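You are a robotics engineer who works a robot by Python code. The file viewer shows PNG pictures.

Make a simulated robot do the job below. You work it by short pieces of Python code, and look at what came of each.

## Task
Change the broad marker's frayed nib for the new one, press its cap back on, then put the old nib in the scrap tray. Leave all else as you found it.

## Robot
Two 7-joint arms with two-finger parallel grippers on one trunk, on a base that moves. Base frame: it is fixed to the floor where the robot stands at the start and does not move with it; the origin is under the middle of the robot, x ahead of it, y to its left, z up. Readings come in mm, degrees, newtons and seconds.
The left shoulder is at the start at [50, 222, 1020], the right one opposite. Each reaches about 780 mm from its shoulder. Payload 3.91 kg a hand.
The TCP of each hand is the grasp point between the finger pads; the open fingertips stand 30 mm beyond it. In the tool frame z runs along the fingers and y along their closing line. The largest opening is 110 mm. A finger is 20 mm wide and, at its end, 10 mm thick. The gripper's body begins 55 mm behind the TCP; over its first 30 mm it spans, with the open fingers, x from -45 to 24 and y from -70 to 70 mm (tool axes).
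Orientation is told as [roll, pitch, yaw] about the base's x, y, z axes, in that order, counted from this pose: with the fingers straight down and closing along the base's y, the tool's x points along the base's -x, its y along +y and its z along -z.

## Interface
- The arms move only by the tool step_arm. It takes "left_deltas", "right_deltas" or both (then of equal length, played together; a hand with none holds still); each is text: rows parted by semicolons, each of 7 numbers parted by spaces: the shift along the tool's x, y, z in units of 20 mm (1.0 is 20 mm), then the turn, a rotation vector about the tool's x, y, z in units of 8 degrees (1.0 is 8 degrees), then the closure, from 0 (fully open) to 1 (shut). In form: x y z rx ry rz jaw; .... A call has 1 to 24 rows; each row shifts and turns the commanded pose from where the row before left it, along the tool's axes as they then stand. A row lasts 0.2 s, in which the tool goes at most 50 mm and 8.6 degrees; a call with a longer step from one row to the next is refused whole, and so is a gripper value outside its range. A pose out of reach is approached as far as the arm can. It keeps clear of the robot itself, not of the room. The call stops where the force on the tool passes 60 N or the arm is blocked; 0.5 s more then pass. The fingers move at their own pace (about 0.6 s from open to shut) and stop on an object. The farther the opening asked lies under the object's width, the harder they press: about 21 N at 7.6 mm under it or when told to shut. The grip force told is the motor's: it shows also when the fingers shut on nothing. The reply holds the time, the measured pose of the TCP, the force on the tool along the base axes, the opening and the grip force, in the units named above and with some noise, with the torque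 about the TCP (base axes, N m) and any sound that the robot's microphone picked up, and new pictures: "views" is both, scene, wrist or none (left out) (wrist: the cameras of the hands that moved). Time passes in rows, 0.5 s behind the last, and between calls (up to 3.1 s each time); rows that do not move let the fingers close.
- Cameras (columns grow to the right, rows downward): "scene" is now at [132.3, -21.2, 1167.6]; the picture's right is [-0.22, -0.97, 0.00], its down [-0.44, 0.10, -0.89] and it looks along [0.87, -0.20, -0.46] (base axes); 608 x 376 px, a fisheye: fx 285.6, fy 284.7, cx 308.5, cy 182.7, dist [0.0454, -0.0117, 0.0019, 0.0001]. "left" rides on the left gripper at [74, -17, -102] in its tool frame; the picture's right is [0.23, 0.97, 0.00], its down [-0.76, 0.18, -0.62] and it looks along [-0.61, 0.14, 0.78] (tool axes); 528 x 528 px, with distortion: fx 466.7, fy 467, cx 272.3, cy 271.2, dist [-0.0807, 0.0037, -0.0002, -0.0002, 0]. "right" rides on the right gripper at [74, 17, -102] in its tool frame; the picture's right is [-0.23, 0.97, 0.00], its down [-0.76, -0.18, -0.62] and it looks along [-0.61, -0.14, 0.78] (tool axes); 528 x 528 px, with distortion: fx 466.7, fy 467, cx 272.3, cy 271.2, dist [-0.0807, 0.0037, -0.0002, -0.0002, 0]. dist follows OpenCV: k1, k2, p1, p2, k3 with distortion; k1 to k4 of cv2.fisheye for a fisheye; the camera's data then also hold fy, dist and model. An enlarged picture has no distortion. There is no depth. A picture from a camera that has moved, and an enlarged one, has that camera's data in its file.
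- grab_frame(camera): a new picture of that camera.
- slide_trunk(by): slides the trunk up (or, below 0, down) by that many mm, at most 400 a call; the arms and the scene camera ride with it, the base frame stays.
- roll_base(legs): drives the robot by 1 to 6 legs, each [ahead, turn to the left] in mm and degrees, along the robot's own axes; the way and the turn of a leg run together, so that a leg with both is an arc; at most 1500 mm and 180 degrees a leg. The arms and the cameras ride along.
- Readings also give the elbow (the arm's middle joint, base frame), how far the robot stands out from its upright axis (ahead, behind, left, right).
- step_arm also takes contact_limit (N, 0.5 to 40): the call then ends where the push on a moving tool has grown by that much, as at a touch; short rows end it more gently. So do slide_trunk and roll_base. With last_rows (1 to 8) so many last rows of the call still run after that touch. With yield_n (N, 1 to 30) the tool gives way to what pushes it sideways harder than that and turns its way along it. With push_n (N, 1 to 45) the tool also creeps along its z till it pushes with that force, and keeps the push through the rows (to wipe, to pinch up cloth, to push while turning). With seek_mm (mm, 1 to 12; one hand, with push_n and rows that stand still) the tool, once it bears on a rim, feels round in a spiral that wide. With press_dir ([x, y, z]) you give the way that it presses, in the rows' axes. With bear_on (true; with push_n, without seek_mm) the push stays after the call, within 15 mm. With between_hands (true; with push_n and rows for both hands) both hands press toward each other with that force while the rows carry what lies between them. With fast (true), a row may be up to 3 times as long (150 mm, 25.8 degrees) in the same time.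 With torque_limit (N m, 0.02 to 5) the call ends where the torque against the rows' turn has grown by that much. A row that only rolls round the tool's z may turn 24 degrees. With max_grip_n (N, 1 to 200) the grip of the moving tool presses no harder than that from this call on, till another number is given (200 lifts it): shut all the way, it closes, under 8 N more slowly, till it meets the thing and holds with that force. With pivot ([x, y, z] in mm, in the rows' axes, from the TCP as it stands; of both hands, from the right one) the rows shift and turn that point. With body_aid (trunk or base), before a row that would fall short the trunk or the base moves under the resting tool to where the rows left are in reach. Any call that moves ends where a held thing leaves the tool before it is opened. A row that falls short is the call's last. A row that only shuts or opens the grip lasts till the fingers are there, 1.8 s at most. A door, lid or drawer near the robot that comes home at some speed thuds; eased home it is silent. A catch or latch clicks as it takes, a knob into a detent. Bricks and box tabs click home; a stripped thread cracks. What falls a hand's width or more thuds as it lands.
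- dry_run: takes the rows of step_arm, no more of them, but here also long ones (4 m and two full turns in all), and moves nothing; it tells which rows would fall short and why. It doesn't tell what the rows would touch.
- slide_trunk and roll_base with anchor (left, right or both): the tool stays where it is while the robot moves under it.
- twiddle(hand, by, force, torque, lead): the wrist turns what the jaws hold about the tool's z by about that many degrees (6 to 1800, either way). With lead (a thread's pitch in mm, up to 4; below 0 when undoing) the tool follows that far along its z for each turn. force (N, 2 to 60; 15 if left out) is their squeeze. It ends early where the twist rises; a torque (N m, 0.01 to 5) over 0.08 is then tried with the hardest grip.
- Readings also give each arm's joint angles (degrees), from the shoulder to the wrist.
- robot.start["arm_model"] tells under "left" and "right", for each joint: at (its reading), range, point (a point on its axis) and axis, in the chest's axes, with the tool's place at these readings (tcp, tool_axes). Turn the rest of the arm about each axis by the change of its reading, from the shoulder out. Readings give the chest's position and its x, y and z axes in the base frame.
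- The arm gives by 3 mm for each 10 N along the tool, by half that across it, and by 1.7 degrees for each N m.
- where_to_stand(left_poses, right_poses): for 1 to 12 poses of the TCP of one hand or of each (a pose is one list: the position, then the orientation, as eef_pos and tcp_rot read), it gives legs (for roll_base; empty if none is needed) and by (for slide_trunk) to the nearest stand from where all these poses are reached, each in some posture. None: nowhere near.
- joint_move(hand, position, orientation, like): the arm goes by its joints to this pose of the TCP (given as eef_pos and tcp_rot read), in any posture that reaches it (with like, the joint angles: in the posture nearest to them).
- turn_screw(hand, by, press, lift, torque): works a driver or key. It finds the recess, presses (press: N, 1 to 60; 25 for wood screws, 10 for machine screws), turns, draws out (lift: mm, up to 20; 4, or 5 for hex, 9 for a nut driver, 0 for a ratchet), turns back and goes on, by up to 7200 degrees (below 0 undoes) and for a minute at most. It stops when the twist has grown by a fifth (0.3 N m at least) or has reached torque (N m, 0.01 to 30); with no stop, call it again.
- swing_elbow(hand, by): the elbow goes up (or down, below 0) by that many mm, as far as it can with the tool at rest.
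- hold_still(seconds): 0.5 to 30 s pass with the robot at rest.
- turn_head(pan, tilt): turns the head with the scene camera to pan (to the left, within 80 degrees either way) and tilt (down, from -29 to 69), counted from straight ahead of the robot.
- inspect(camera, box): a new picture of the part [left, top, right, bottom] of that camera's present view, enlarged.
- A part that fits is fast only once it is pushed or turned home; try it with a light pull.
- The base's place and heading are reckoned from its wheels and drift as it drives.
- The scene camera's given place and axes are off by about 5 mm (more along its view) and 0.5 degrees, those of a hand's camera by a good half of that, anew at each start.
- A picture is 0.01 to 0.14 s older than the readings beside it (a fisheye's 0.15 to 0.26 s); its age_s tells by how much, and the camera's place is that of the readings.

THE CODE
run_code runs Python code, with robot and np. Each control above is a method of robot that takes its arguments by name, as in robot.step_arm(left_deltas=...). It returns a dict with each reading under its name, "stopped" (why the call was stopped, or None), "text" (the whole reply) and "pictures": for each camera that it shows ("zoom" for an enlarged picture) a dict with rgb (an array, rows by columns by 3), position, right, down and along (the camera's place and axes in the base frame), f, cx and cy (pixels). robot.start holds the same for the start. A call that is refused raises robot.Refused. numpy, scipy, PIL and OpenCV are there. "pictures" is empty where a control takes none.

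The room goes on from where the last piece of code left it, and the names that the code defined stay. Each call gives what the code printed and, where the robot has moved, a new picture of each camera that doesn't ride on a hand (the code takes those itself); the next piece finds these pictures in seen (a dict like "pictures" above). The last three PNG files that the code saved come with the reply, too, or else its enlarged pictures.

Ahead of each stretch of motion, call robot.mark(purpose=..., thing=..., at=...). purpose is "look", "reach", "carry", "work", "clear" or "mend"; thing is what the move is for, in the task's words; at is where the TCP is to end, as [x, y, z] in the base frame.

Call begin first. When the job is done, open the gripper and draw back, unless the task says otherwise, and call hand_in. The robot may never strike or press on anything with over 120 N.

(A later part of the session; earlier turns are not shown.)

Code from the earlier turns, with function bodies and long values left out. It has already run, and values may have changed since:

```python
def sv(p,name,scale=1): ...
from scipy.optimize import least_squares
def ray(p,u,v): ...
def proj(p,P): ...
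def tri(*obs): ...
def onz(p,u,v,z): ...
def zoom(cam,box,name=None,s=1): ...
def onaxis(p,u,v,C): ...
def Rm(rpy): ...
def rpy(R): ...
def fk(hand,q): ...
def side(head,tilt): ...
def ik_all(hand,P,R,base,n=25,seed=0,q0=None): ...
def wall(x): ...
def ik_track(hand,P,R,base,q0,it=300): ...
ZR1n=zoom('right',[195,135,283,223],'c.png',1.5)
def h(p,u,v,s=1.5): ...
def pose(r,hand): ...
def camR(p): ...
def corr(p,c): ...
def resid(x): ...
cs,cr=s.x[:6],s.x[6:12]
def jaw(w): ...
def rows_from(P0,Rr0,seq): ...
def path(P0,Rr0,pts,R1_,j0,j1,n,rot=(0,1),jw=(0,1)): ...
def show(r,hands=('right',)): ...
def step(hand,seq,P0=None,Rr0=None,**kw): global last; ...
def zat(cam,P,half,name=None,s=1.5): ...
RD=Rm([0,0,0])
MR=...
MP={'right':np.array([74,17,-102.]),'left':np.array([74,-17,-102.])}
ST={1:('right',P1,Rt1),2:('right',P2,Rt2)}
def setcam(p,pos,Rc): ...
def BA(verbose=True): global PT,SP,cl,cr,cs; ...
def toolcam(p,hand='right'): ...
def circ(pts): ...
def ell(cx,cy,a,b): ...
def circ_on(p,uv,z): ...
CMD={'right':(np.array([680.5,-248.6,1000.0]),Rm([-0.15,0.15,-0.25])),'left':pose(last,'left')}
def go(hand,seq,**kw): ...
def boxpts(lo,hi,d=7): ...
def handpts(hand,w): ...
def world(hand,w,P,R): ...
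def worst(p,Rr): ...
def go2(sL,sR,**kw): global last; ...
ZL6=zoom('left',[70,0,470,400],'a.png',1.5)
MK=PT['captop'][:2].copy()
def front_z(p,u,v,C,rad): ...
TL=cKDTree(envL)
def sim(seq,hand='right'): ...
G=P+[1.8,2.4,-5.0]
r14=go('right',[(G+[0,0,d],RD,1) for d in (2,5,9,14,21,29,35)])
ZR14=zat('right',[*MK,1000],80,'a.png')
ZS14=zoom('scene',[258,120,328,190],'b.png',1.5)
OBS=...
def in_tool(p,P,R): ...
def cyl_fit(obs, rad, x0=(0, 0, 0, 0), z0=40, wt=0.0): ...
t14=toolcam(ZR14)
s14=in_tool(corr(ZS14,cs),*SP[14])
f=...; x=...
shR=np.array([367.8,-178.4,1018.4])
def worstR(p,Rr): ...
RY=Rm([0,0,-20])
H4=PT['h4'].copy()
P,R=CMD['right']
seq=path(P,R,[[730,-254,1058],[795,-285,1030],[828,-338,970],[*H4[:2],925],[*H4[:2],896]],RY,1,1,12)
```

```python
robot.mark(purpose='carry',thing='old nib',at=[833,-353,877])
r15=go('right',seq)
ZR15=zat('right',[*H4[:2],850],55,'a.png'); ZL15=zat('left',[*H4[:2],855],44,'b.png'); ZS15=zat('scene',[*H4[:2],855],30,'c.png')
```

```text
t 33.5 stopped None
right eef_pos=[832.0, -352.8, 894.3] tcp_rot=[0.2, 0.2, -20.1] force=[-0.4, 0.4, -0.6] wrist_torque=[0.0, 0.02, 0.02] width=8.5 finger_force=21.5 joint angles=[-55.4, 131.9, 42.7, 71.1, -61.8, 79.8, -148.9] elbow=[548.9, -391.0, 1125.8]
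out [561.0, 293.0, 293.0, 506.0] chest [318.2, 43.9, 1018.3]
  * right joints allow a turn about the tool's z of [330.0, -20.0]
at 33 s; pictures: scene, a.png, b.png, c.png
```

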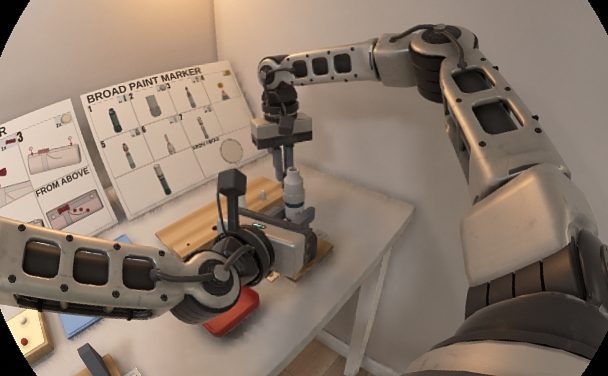

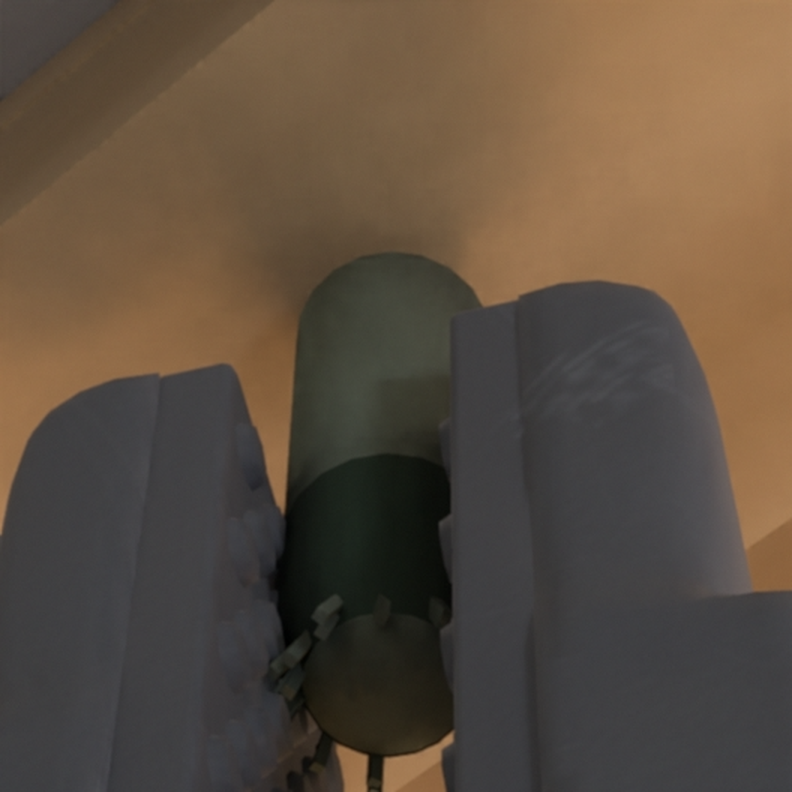

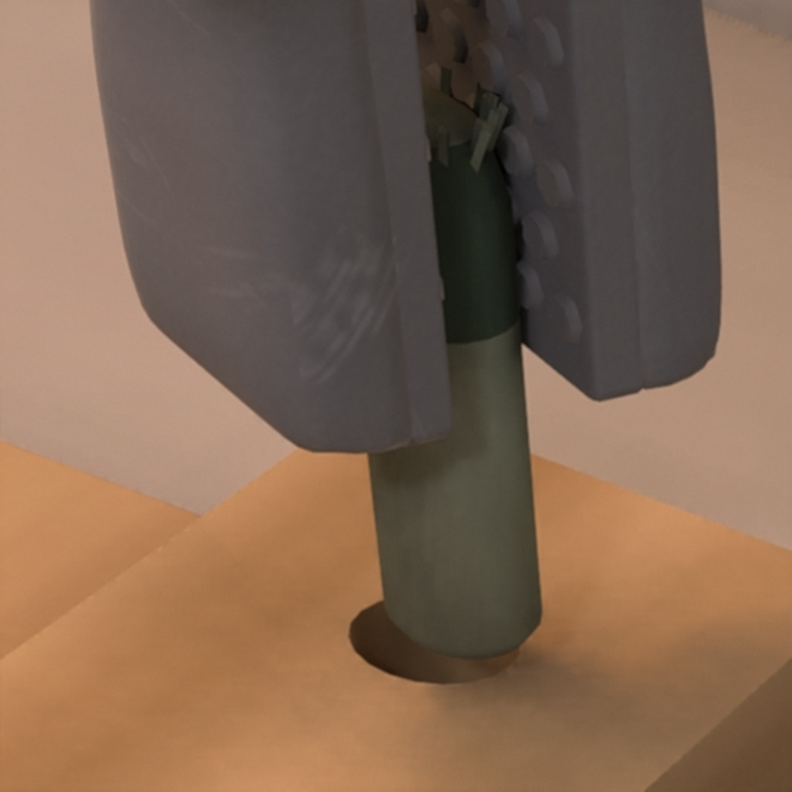

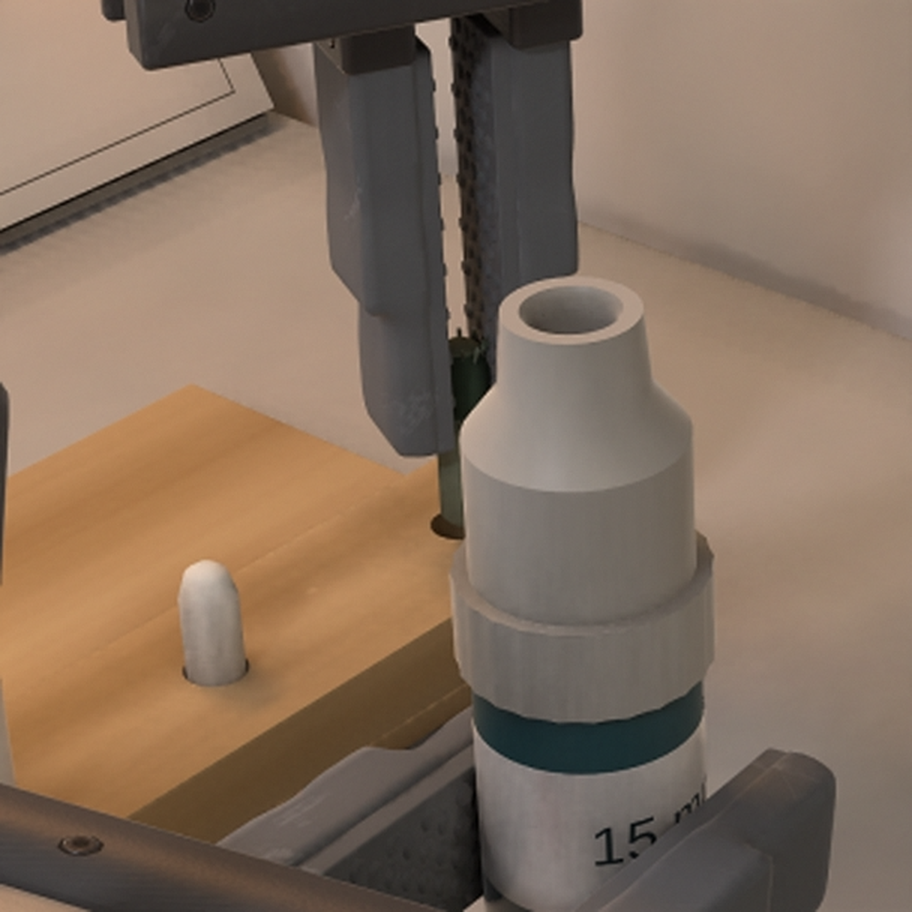

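```python
ZR15w=zoom('right',[130,0,490,360],'a.png',1.5); ZR15n=zat('right',PT['nibhole']+[0,0,8],50,'b.png')
```

```text
at 33 s; pictures: a.png, b.png
```

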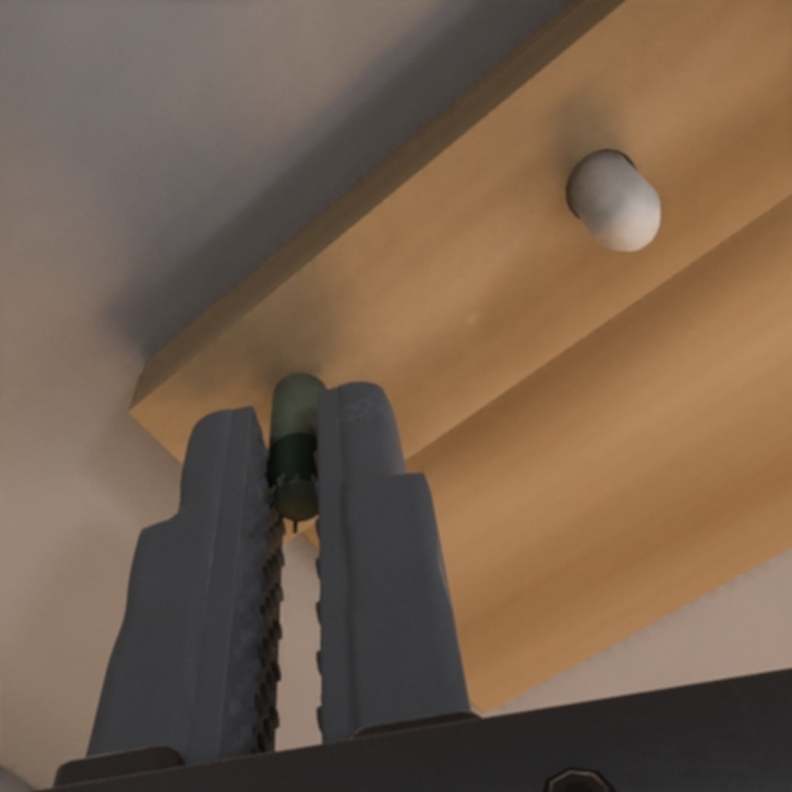

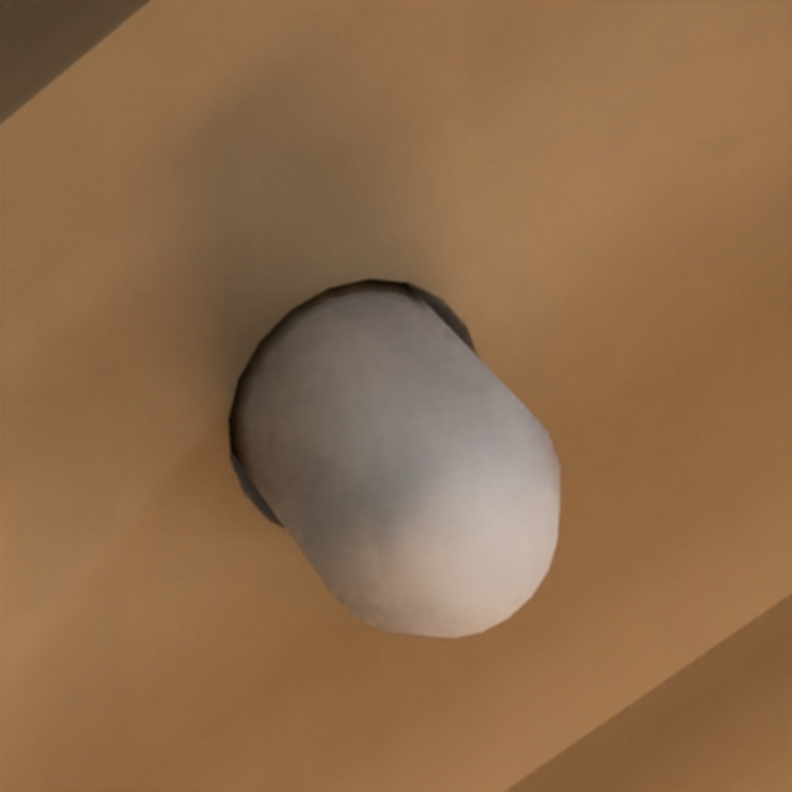

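```python
ST[15]=('right',*pose(r15,'right')); ST[115]=('left',*pose(r15,'left'))
t15n=toolcam(ZR15n); c,rad=circ_on(t15n,[(229,430),(283,527),(243,492),(256,345),(305,300),(372,279),(435,295),(476,352)],52.5); print(c,rad)
OBS+=[(15,'nibhole',(ZR15n,*proj(t15n,[*c,52.5])),2),(15,'stripnr',h(ZR15w,129,412),1),(6,'stripnr',h(ZL6,184,134),1),(115,'h4',h(ZL15,436,640),2),
(115,(15,(10,4.25,30)),h(ZL15,452,437),4),(115,(15,(10,-4.25,30)),h(ZL15,597,402),4)]
BA(False); print(cs,cr,cl); Pt,Rt=SP[15]; print(PT['h4'],PT['nibhole'],Pt); h4t=Rt.T@(PT['h4']-Pt); print('h4 in tool',h4t)
def wcam(p,k):
    hd=ST[k][0];P,R=SP[k]; return corr(setcam(p,P+R@MP[hd],R@MR[hd]),cr if hd=='right' else cl)
l15=in_tool(wcam(ZL15,115),Pt,Rt); t15=toolcam(ZR15)
for rad in (4.85,4.97):
    x,f=cyl_fit([h(l15,368,457),h(l15,385,608),h(l15,522,345),h(l15,542,612),h(t15,297,335),h(t15,287,495),h(t15,487,330)],rad,z0=49,wt=10); print(x[:2],np.degrees(x[2:]),f)
print('offset needed (base)',Rt@np.r_[h4t[:2]-x[:2],0], onaxis(*h(l15,465,626),x[:2]))
```

```text
[22.51 52.5 ] 5.446048101130492
[ 3.25  4.17  7.8  -0.13 -0.74  0.32] [ 1.77 -0.04 -3.19  0.02  0.1  -0.12] [-0.43 -2.47  2.84  0.1  -0.34 -0.01]
[ 834.25 -353.57  841.13] [ 827.73 -294.62  840.94] [ 830.58 -351.97  894.11]
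h4 in tool [-4.2  -0.42 52.97]
[ 0.54 -0.04] [-0.27  0.02] [ 0.07  0.09  0.13  0.05 -0.03 -0.09 -0.09 -0.05  0.  ]
[ 0.5  -0.07] [-0.25 -0.24] [-0.09 -0.03  0.08 -0.08 -0.16 -0.15 -0.19 -0.04 -0.04]
offset needed (base) [ 4.29 -1.95 -0.02] (array([ 0.47, -0.02, 49.28]), -0.062047481593634386)
at 33 s; pictures: none, as the robot has not moved
```

```python
P,R=CMD['right']; G=P+[4.0,-1.8,-1.2]
r16=go('right',[(G,RY,1)])
ZR16w=zoom('right',[130,0,490,360],'a.png',1.5); ZL16=zat('left',[*H4[:2],855],44,'b.png'); ZR16=zat('right',[*H4[:2],850],55,'c.png')
```

```text
t 34.1 stopped None
right eef_pos=[835.3, -353.1, 893.1] tcp_rot=[0.0, 0.2, -20.0] force=[0.7, -0.8, -0.4] wrist_torque=[-0.03, 0.02, -0.04] width=8.5 finger_force=20.6 joint angles=[-56.2, 132.7, 42.9, 69.4, -61.4, 79.9, -149.8] elbow=[554.0, -388.7, 1123.9]
out [565.0, 293.0, 293.0, 503.0] chest [318.2, 43.9, 1018.3]
  * right joints allow a turn about the tool's z of [330.0, -20.0]
at 34 s; pictures: scene, a.png, b.png, c.png
```

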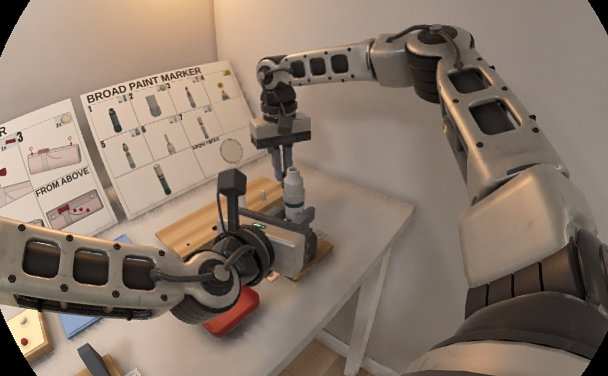

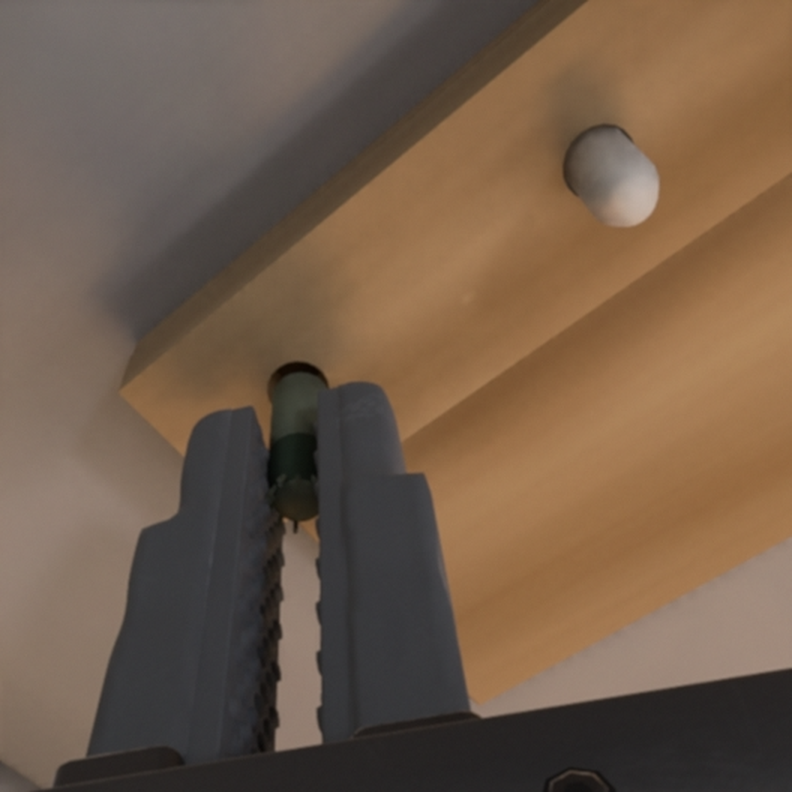

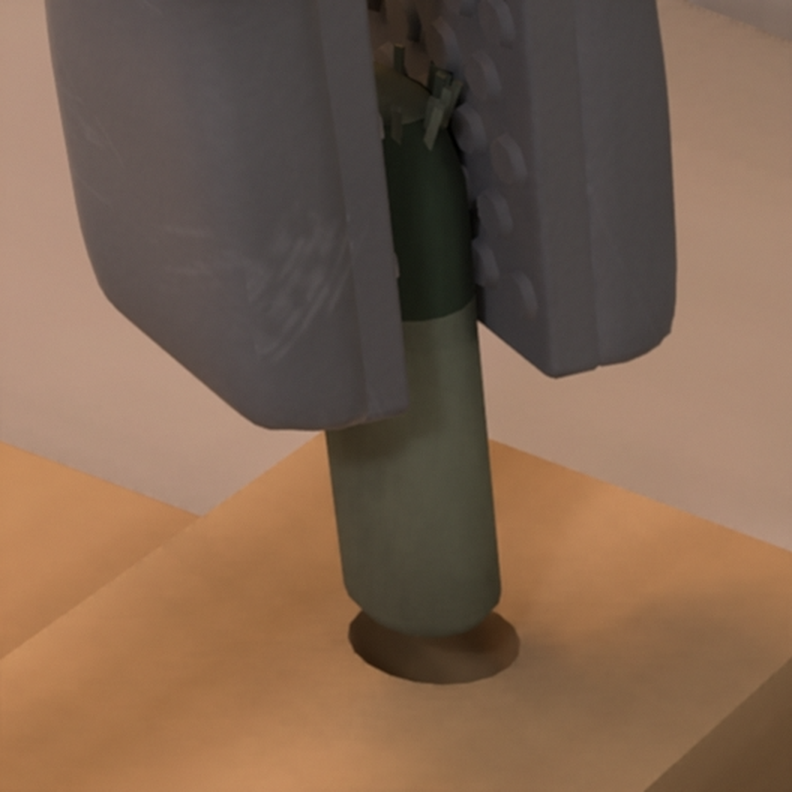

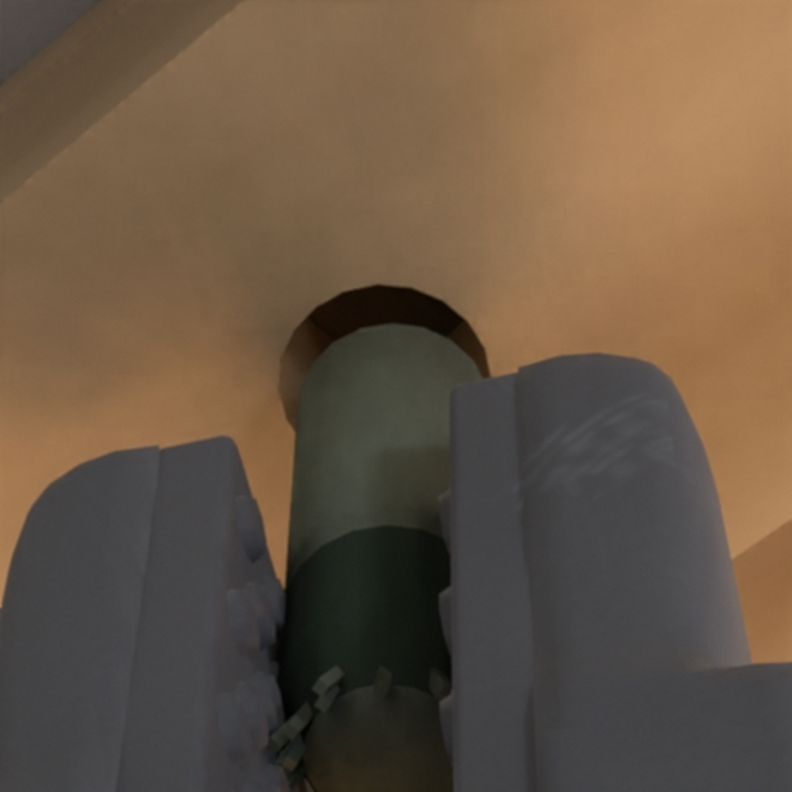

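```python
P,R=CMD['right']; G=P+[-0.3,-0.3,0]
r17=go('right',[(G-[0,0,d],RY,1) for d in (2,4,6.5,9.5,12.5,15,17,19)],contact_limit=4)
ZL17=zat('left',[*H4[:2],855],44,'b.png'); ZR17=zat('right',[*H4[:2],850],55,'c.png')
```

```text
t 36.0 stopped stopped in row 7 (right hand): the force on the tool changed by as much as was asked; the commanded pose now lies on the row's line, as far along as the tool got
right eef_pos=[835.3, -354.6, 881.7] tcp_rot=[0.0, 0.2, -20.0] force=[-0.9, 0.8, -0.2] wrist_torque=[-0.04, 0.02, 0.0] width=8.5 finger_force=21.1 joint angles=[-57.2, 132.5, 42.5, 69.7, -61.5, 78.5, -149.8] elbow=[555.8, -389.0, 1122.4]
out [565.0, 293.0, 293.0, 503.0] chest [318.3, 43.9, 1018.3]
  * right joints allow a turn about the tool's z of [330.0, -20.0]
  * stopped in row 7 (right hand) the force on the tool changed by as much as was asked; the commanded pose now lies on the row's line, as far along as the tool got
at 36 s; pictures: scene, b.png, c.png
```

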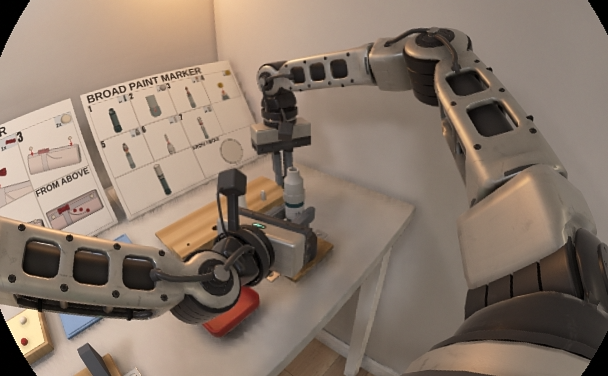

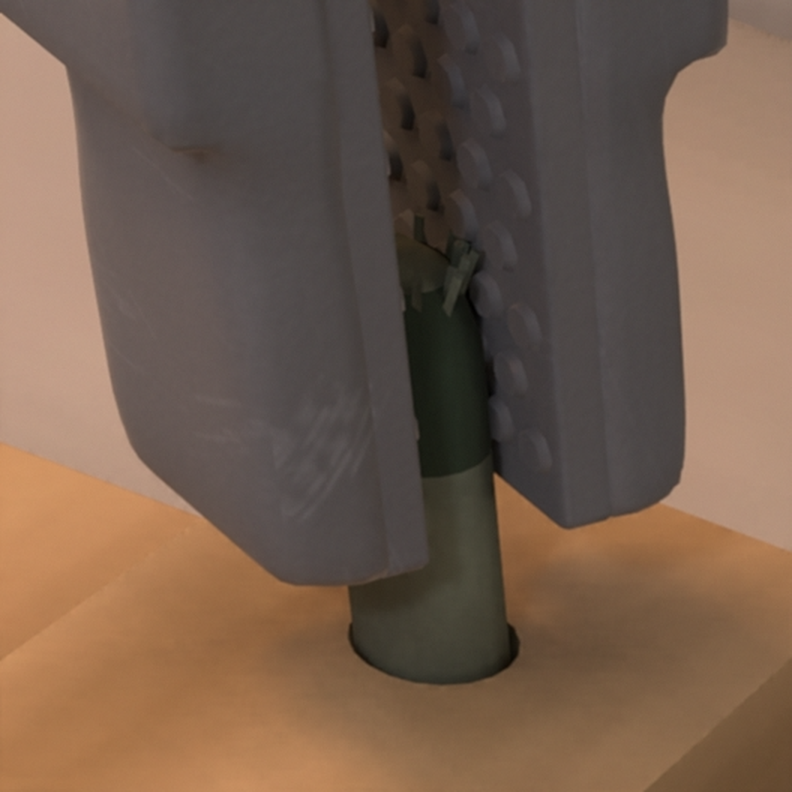

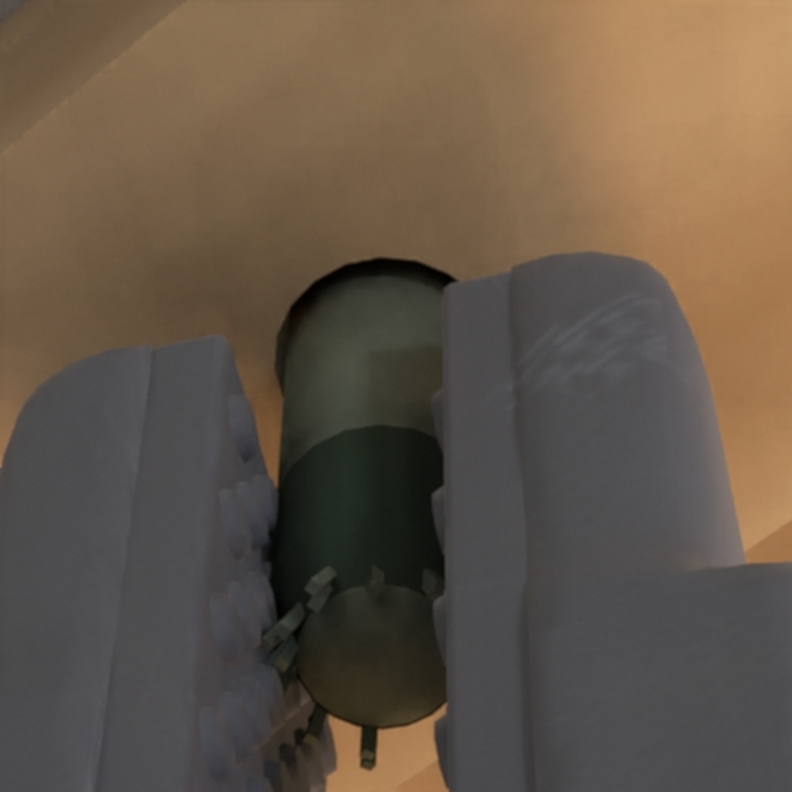

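```python
OldP=np.r_[G[:2],882.0]; CMD['right']=(OldP.copy(),RY); print(OldP)
robot.mark(purpose='clear',thing='old nib',at=[835,-354,882])
r18=go('right',[(OldP,RY,jaw(24))])
ZL18=zat('left',[*H4[:2],855],44,'c.png')
robot.mark(purpose='reach',thing='new nib',at=[828,-295,881])
N=np.array([828.9,-295.6])
seq=path(OldP,RY,[OldP+[0,0,16],OldP+[-1.5,12,29],[N[0]+1.5,N[1]-12,911],[*N,899],[*N,884]],RY,jaw(24),jaw(24),8)
print([p.round(0) for p,_,_ in seq])
r19=go('right',seq)
ZR19=zat('right',[*N,853],65,'a.png'); ZS19=zat('scene',[*N,860],25,'b.png'); L19=robot.grab_frame(camera='left')['pictures']['left']
```

```text
[ 836.99 -354.64  882.  ]
t 36.8 stopped None
right eef_pos=[835.9, -356.4, 881.8] tcp_rot=[0.0, 0.2, -20.0] force=[-1.1, -0.1, 0.5] wrist_torque=[-0.01, -0.01, -0.01] width=23.5 finger_force=0.0 joint angles=[-57.4, 132.6, 42.5, 69.3, -61.4, 78.5, -150.0] elbow=[551.8, -385.5, 1120.4]
out [566.0, 293.0, 293.0, 503.0] chest [318.3, 43.9, 1018.3]
  * left_mean force [0.35, 0.46, 0.24]
  * right_mean force [-0.7, 0.61, -0.04]
  * right joints allow a turn about the tool's z of [330.0, -20.0]
[array([ 837., -355.,  888.]), array([ 837., -354.,  899.]), array([ 836., -343.,  911.]), array([ 833., -326.,  911.]), array([ 831., -308.,  911.]), array([ 829., -296.,  901.]), array([ 829., -296.,  890.]), array([ 829., -296.,  884.])]
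t 38.9 stopped None
right eef_pos=[825.4, -296.2, 884.6] tcp_rot=[0.0, 0.2, -20.0] force=[0.2, -1.0, 0.7] wrist_torque=[-0.01, 0.02, 0.04] width=23.5 finger_force=0.1 joint angles=[-54.5, 135.4, 42.0, 78.9, -60.8, 75.9, -139.9] elbow=[554.4, -378.2, 1134.4]
out [557.0, 293.0, 293.0, 493.0] chest [318.2, 43.9, 1018.3]
  * right joints allow a turn about the tool's z of [320.0, -30.0]
at 39 s; pictures: scene, c.png, a.png, b.png
```

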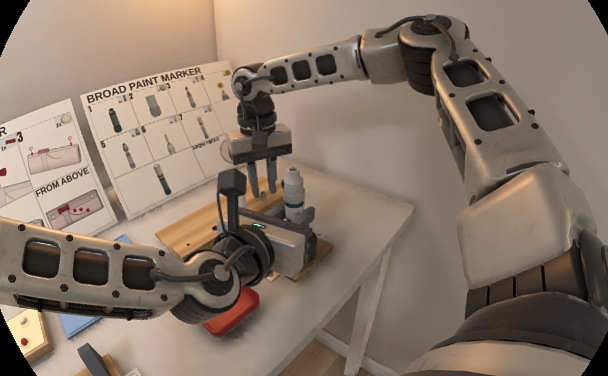

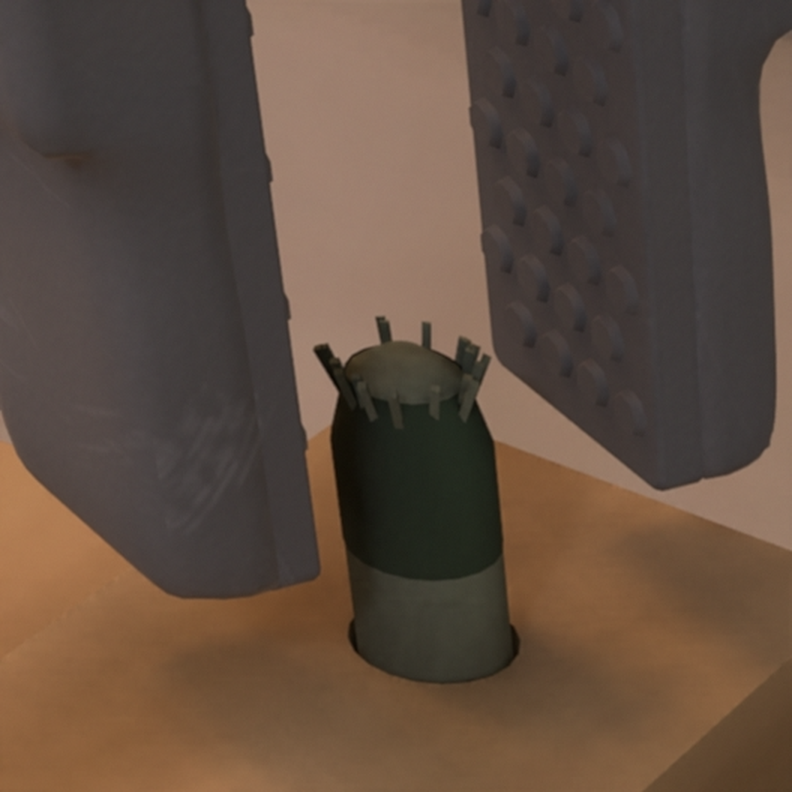

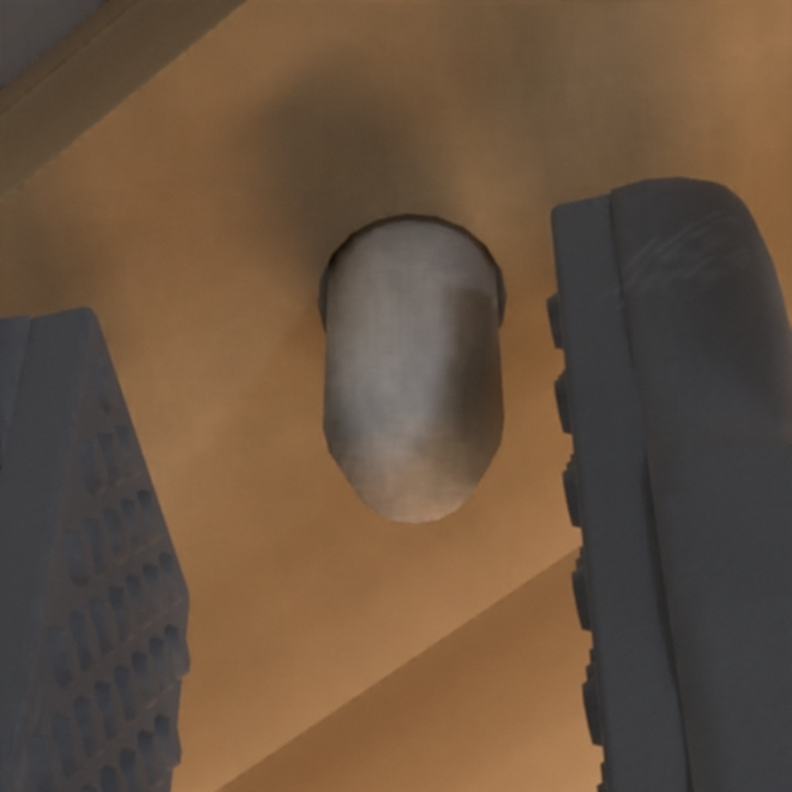

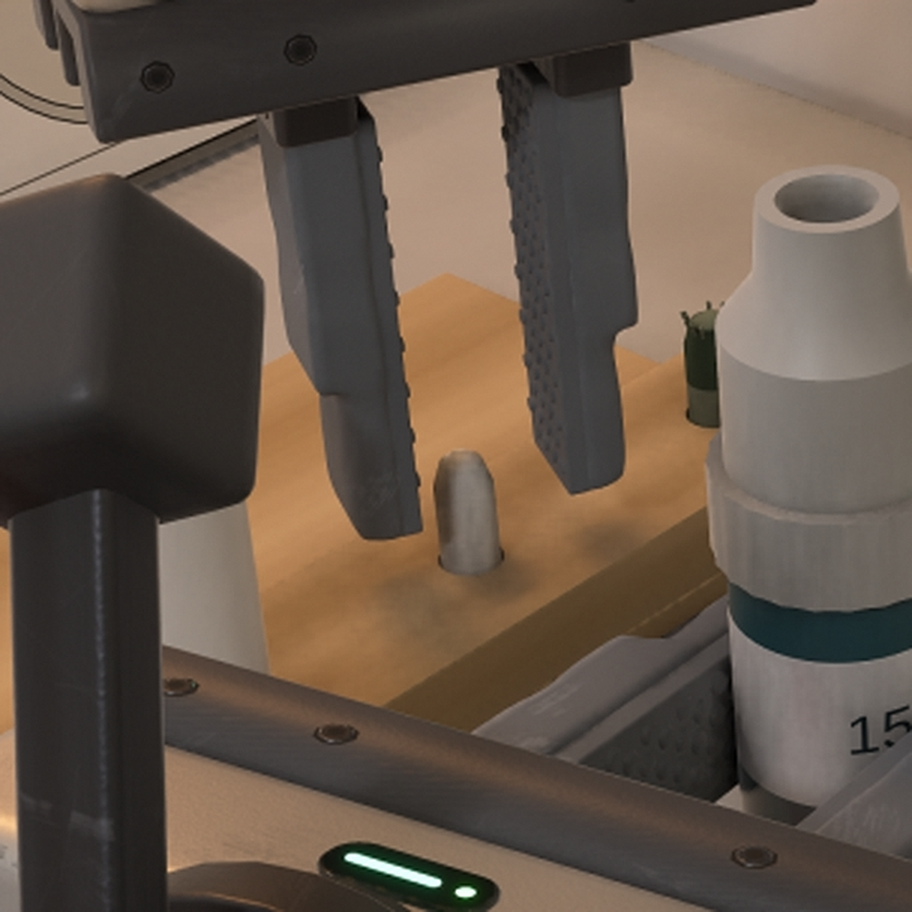

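```python
ST[19]=('right',*pose(r19,'right')); t19=toolcam(ZR19)
uvh=[(319,300),(331,261),(352,233),(386,216),(436,215),(476,238),(499,266),(507,298),(326,331),(500,328)]
c,rad=circ_on(t19,uvh,43.3); print(c,rad)
OBS+=[(19,'nibhole',(ZR19,*proj(t19,[*c,43.3])),2),(19,(19,(10,11.75,30)),h(ZR19,551,205),4),(19,(19,(10,-11.75,30)),h(ZR19,92,306),4),
('S',(19,(10,11.75,30)),h(ZS19,423,533),2),('S',(19,(10,-11.75,30)),h(ZS19,571,495),2),('S','nibhole',h(ZS19,472,559),1.5)]
BA(False); Pt,Rt=SP[19]; nt=Rt.T@(PT['nibhole']-Pt); print('hole in tool',nt,PT['nibhole'],Pt)
t19=toolcam(ZR19); s19=in_tool(corr(ZS19,cs),Pt,Rt); w15=in_tool(wcam(ZR15n,15),Pt,Rt)
x,f=cyl_fit([h(t19,327,310),h(t19,323,415),h(t19,499,300),h(t19,504,412),h(s19,434,488),h(s19,442,556),h(s19,495,487),h(s19,500,556),h(w15,262,492),h(w15,318,577),h(w15,440,317),h(w15,530,412)],4.92,z0=43,wt=1); print(x[:2],np.degrees(x[2:]),f)
print('top',onaxis(*h(s19,461,453),x[:2]))
```

```text
[-0.48  2.75] 5.442301360711402
hole in tool [-1.11  2.47 44.58] [ 827.64 -294.53  840.73] [ 825.91 -296.51  885.32]
[-1.39  2.67] [-0.47  0.43] [ 0.23  0.11 -0.01 -0.01  0.11 -0.05 -0.05 -0.28  0.02  0.07  0.02  0.05 -0.01  0.01]
top (array([-1.37,  2.61, 23.99]), 0.061469855770684735)
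at 39 s; pictures: none, as the robot has not moved
```

```python
P,R=CMD['right']; G=P+[2.1,2.05,-10.6]
r20=go('right',[(P+[1.8,1.8,-5],RY,jaw(21)),(G,RY,jaw(17))])
ZR20=zat('right',[*N,853],65,'a.png'); ZS20=zat('scene',[*N,860],25,'b.png')
```

```text
t 39.8 stopped None
right eef_pos=[831.1, -293.1, 874.0] tcp_rot=[-0.1, 0.3, -20.0] force=[-1.0, 0.5, -0.2] wrist_torque=[0.01, 0.03, 0.03] width=16.8 finger_force=0.0 joint angles=[-56.1, 136.2, 41.9, 78.3, -60.7, 74.5, -139.8] elbow=[561.6, -377.7, 1132.4]
out [560.0, 293.0, 293.0, 490.0] chest [318.2, 43.9, 1018.3]
  * right joints allow a turn about the tool's z of [320.0, -30.0]
at 40 s; pictures: scene, a.png, b.png
```

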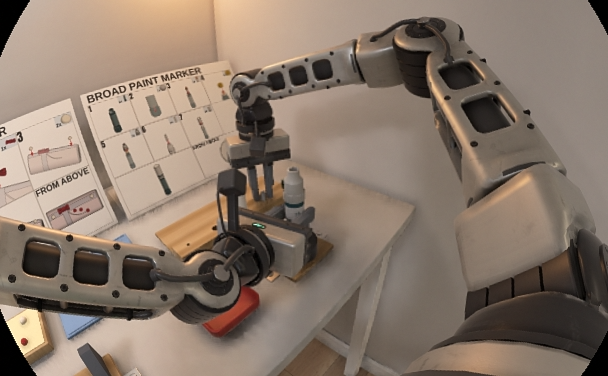

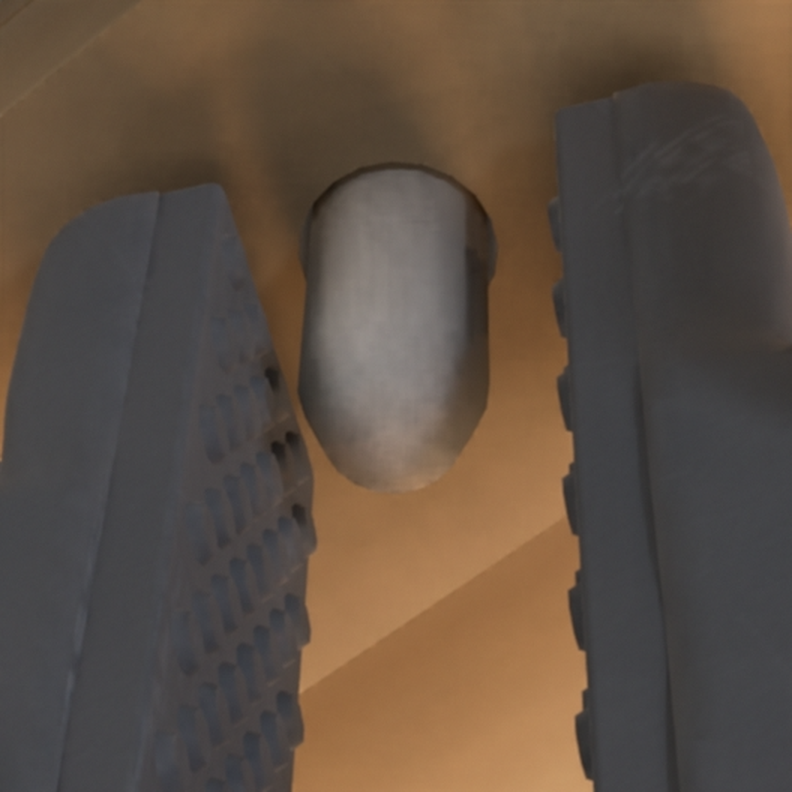

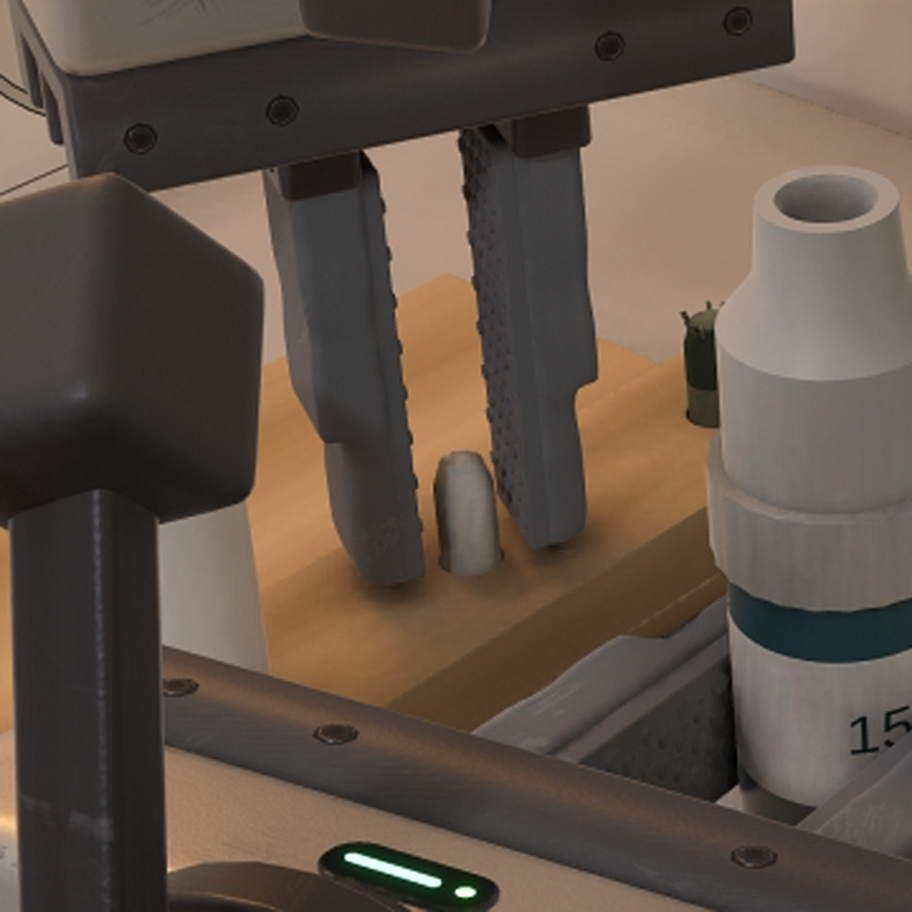

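```python
t20=toolcam(ZR20)
uvh=[(300,250),(314,205),(335,183),(370,164),(420,163),(462,185),(486,215),(497,250),(305,282),(490,282)]
for z in (32.5,33.5,34.5): print(z,circ_on(t20,uvh,z))
```

```text
32.5 (array([ 2.42, -1.28]), np.float64(5.386424521088755))
33.5 (array([ 1.89, -1.43]), np.float64(5.425776733611088))
34.5 (array([ 1.35, -1.58]), np.float64(5.465128946133425))
at 40 s; pictures: none, as the robot has not moved
```

```python
P,R=CMD['right']; G=P+[-1.2,-0.7,0]
r21=go('right',[(G,RY,jaw(16.8)),(G,RY,1),(G,RY,1)])
ZR21=zat('right',[*N,853],65,'a.png'); ZS21=zat('scene',[*N,860],25,'b.png')
```

```text
t 40.6 stopped None
right eef_pos=[829.3, -295.2, 874.2] tcp_rot=[-0.1, 0.3, -20.0] force=[0.0, -0.3, 0.5] wrist_torque=[0.01, -0.01, 0.0] width=8.6 finger_force=21.5 joint angles=[-55.7, 135.9, 41.8, 78.6, -60.8, 74.6, -139.8] elbow=[559.4, -376.3, 1133.6]
out [559.0, 293.0, 293.0, 491.0] chest [318.2, 43.9, 1018.3]
  * left_mean force [0.09, 0.22, 0.23]
  * right_mean force [0.03, 0.49, 0.05]
  * right joints allow a turn about the tool's z of [320.0, -30.0]
at 41 s; pictures: scene, a.png, b.png
```

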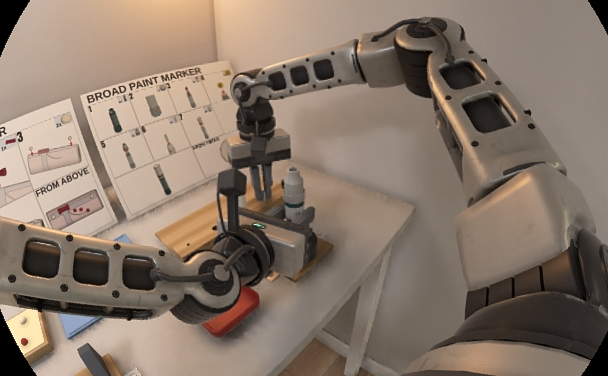

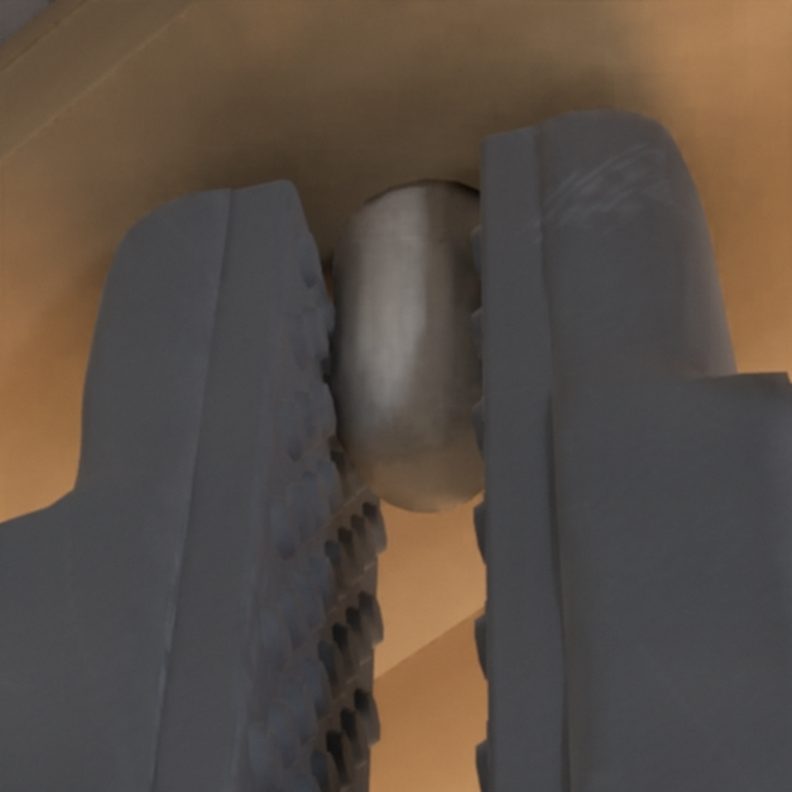

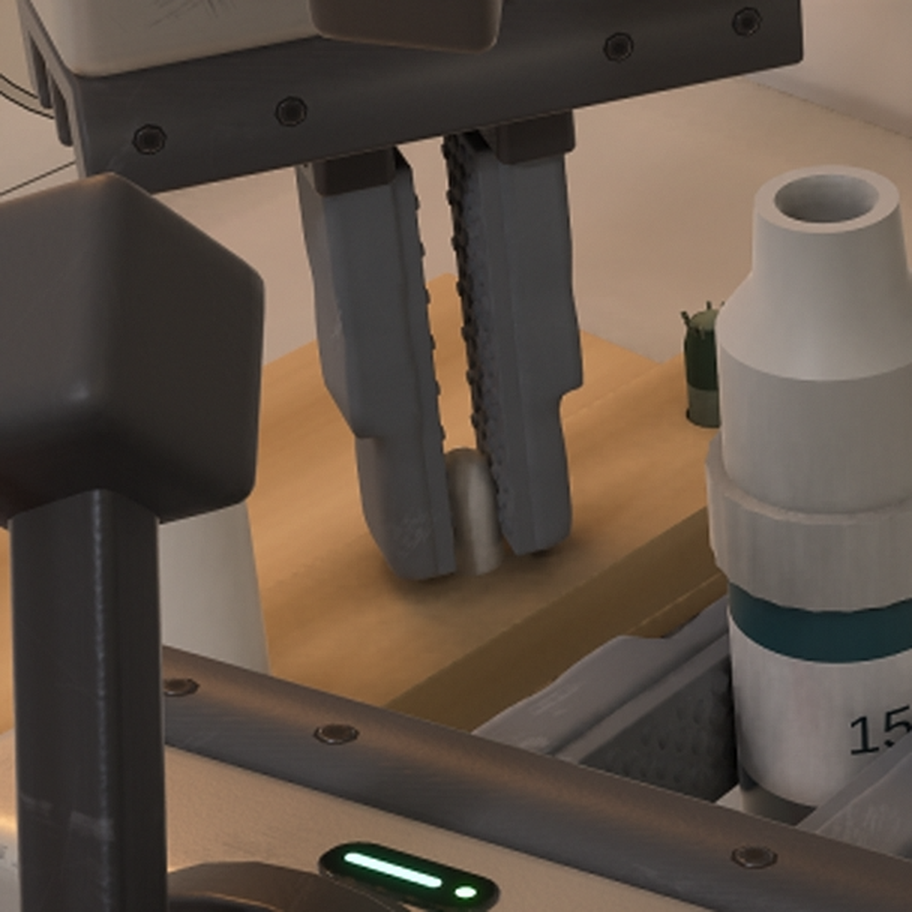

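```python
robot.mark(purpose='carry',thing='new nib',at=[682,-250,1012])
P,R=CMD['right']; M=np.array([683.3,-248.4])
seq=[(P+[0,0,3],RY,1),(P+[0,0,9],RY,1)]+path(P+[0,0,9],RY,[P+[0,0,25],P+[0,0,45],[808,-286,1010],[745,-266,1062],[695,-251,1063],[*M,1050],[*M,1034]],RD,1,1,14,rot=(0.15,0.85))
print([p.round(0) for p,_,_ in seq], min(TL.query(world('right',10,p,Rr))[0].min() for p,Rr,j in seq[:11]))
r22=go('right',seq)
ZR22=zat('right',[*MK,988],60,'a.png'); ZS22=zoom('scene',[258,120,328,190],'b.png',1.5)
```

```text
[array([ 830., -294.,  876.]), array([ 830., -294.,  882.]), array([ 830., -294.,  889.]), array([ 830., -294.,  903.]), array([ 830., -294.,  922.]), array([ 827., -293.,  947.]), array([ 821., -291.,  975.]), array([ 812., -287., 1002.]), array([ 798., -283., 1026.]), array([ 775., -275., 1049.]), array([ 749., -267., 1062.]), array([ 724., -259., 1063.]), array([ 700., -252., 1063.]), array([ 685., -249., 1054.]), array([ 683., -248., 1041.]), array([ 683., -248., 1034.])] 28.95711102286047
t 44.1 stopped None
right eef_pos=[683.4, -249.7, 1033.9] tcp_rot=[0.3, 0.1, -0.1] force=[-0.2, 0.4, 0.7] wrist_torque=[-0.01, -0.01, -0.01] width=8.7 finger_force=20.9 joint angles=[-24.8, 123.6, 48.4, 106.3, -55.1, 97.9, -140.2] elbow=[453.5, -418.9, 1171.1]
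out [414.0, 293.0, 293.0, 535.0] chest [318.3, 43.8, 1018.2]
  * right joints allow a turn about the tool's z of [330.0, -30.0]
at 44 s; pictures: scene, a.png, b.png
```

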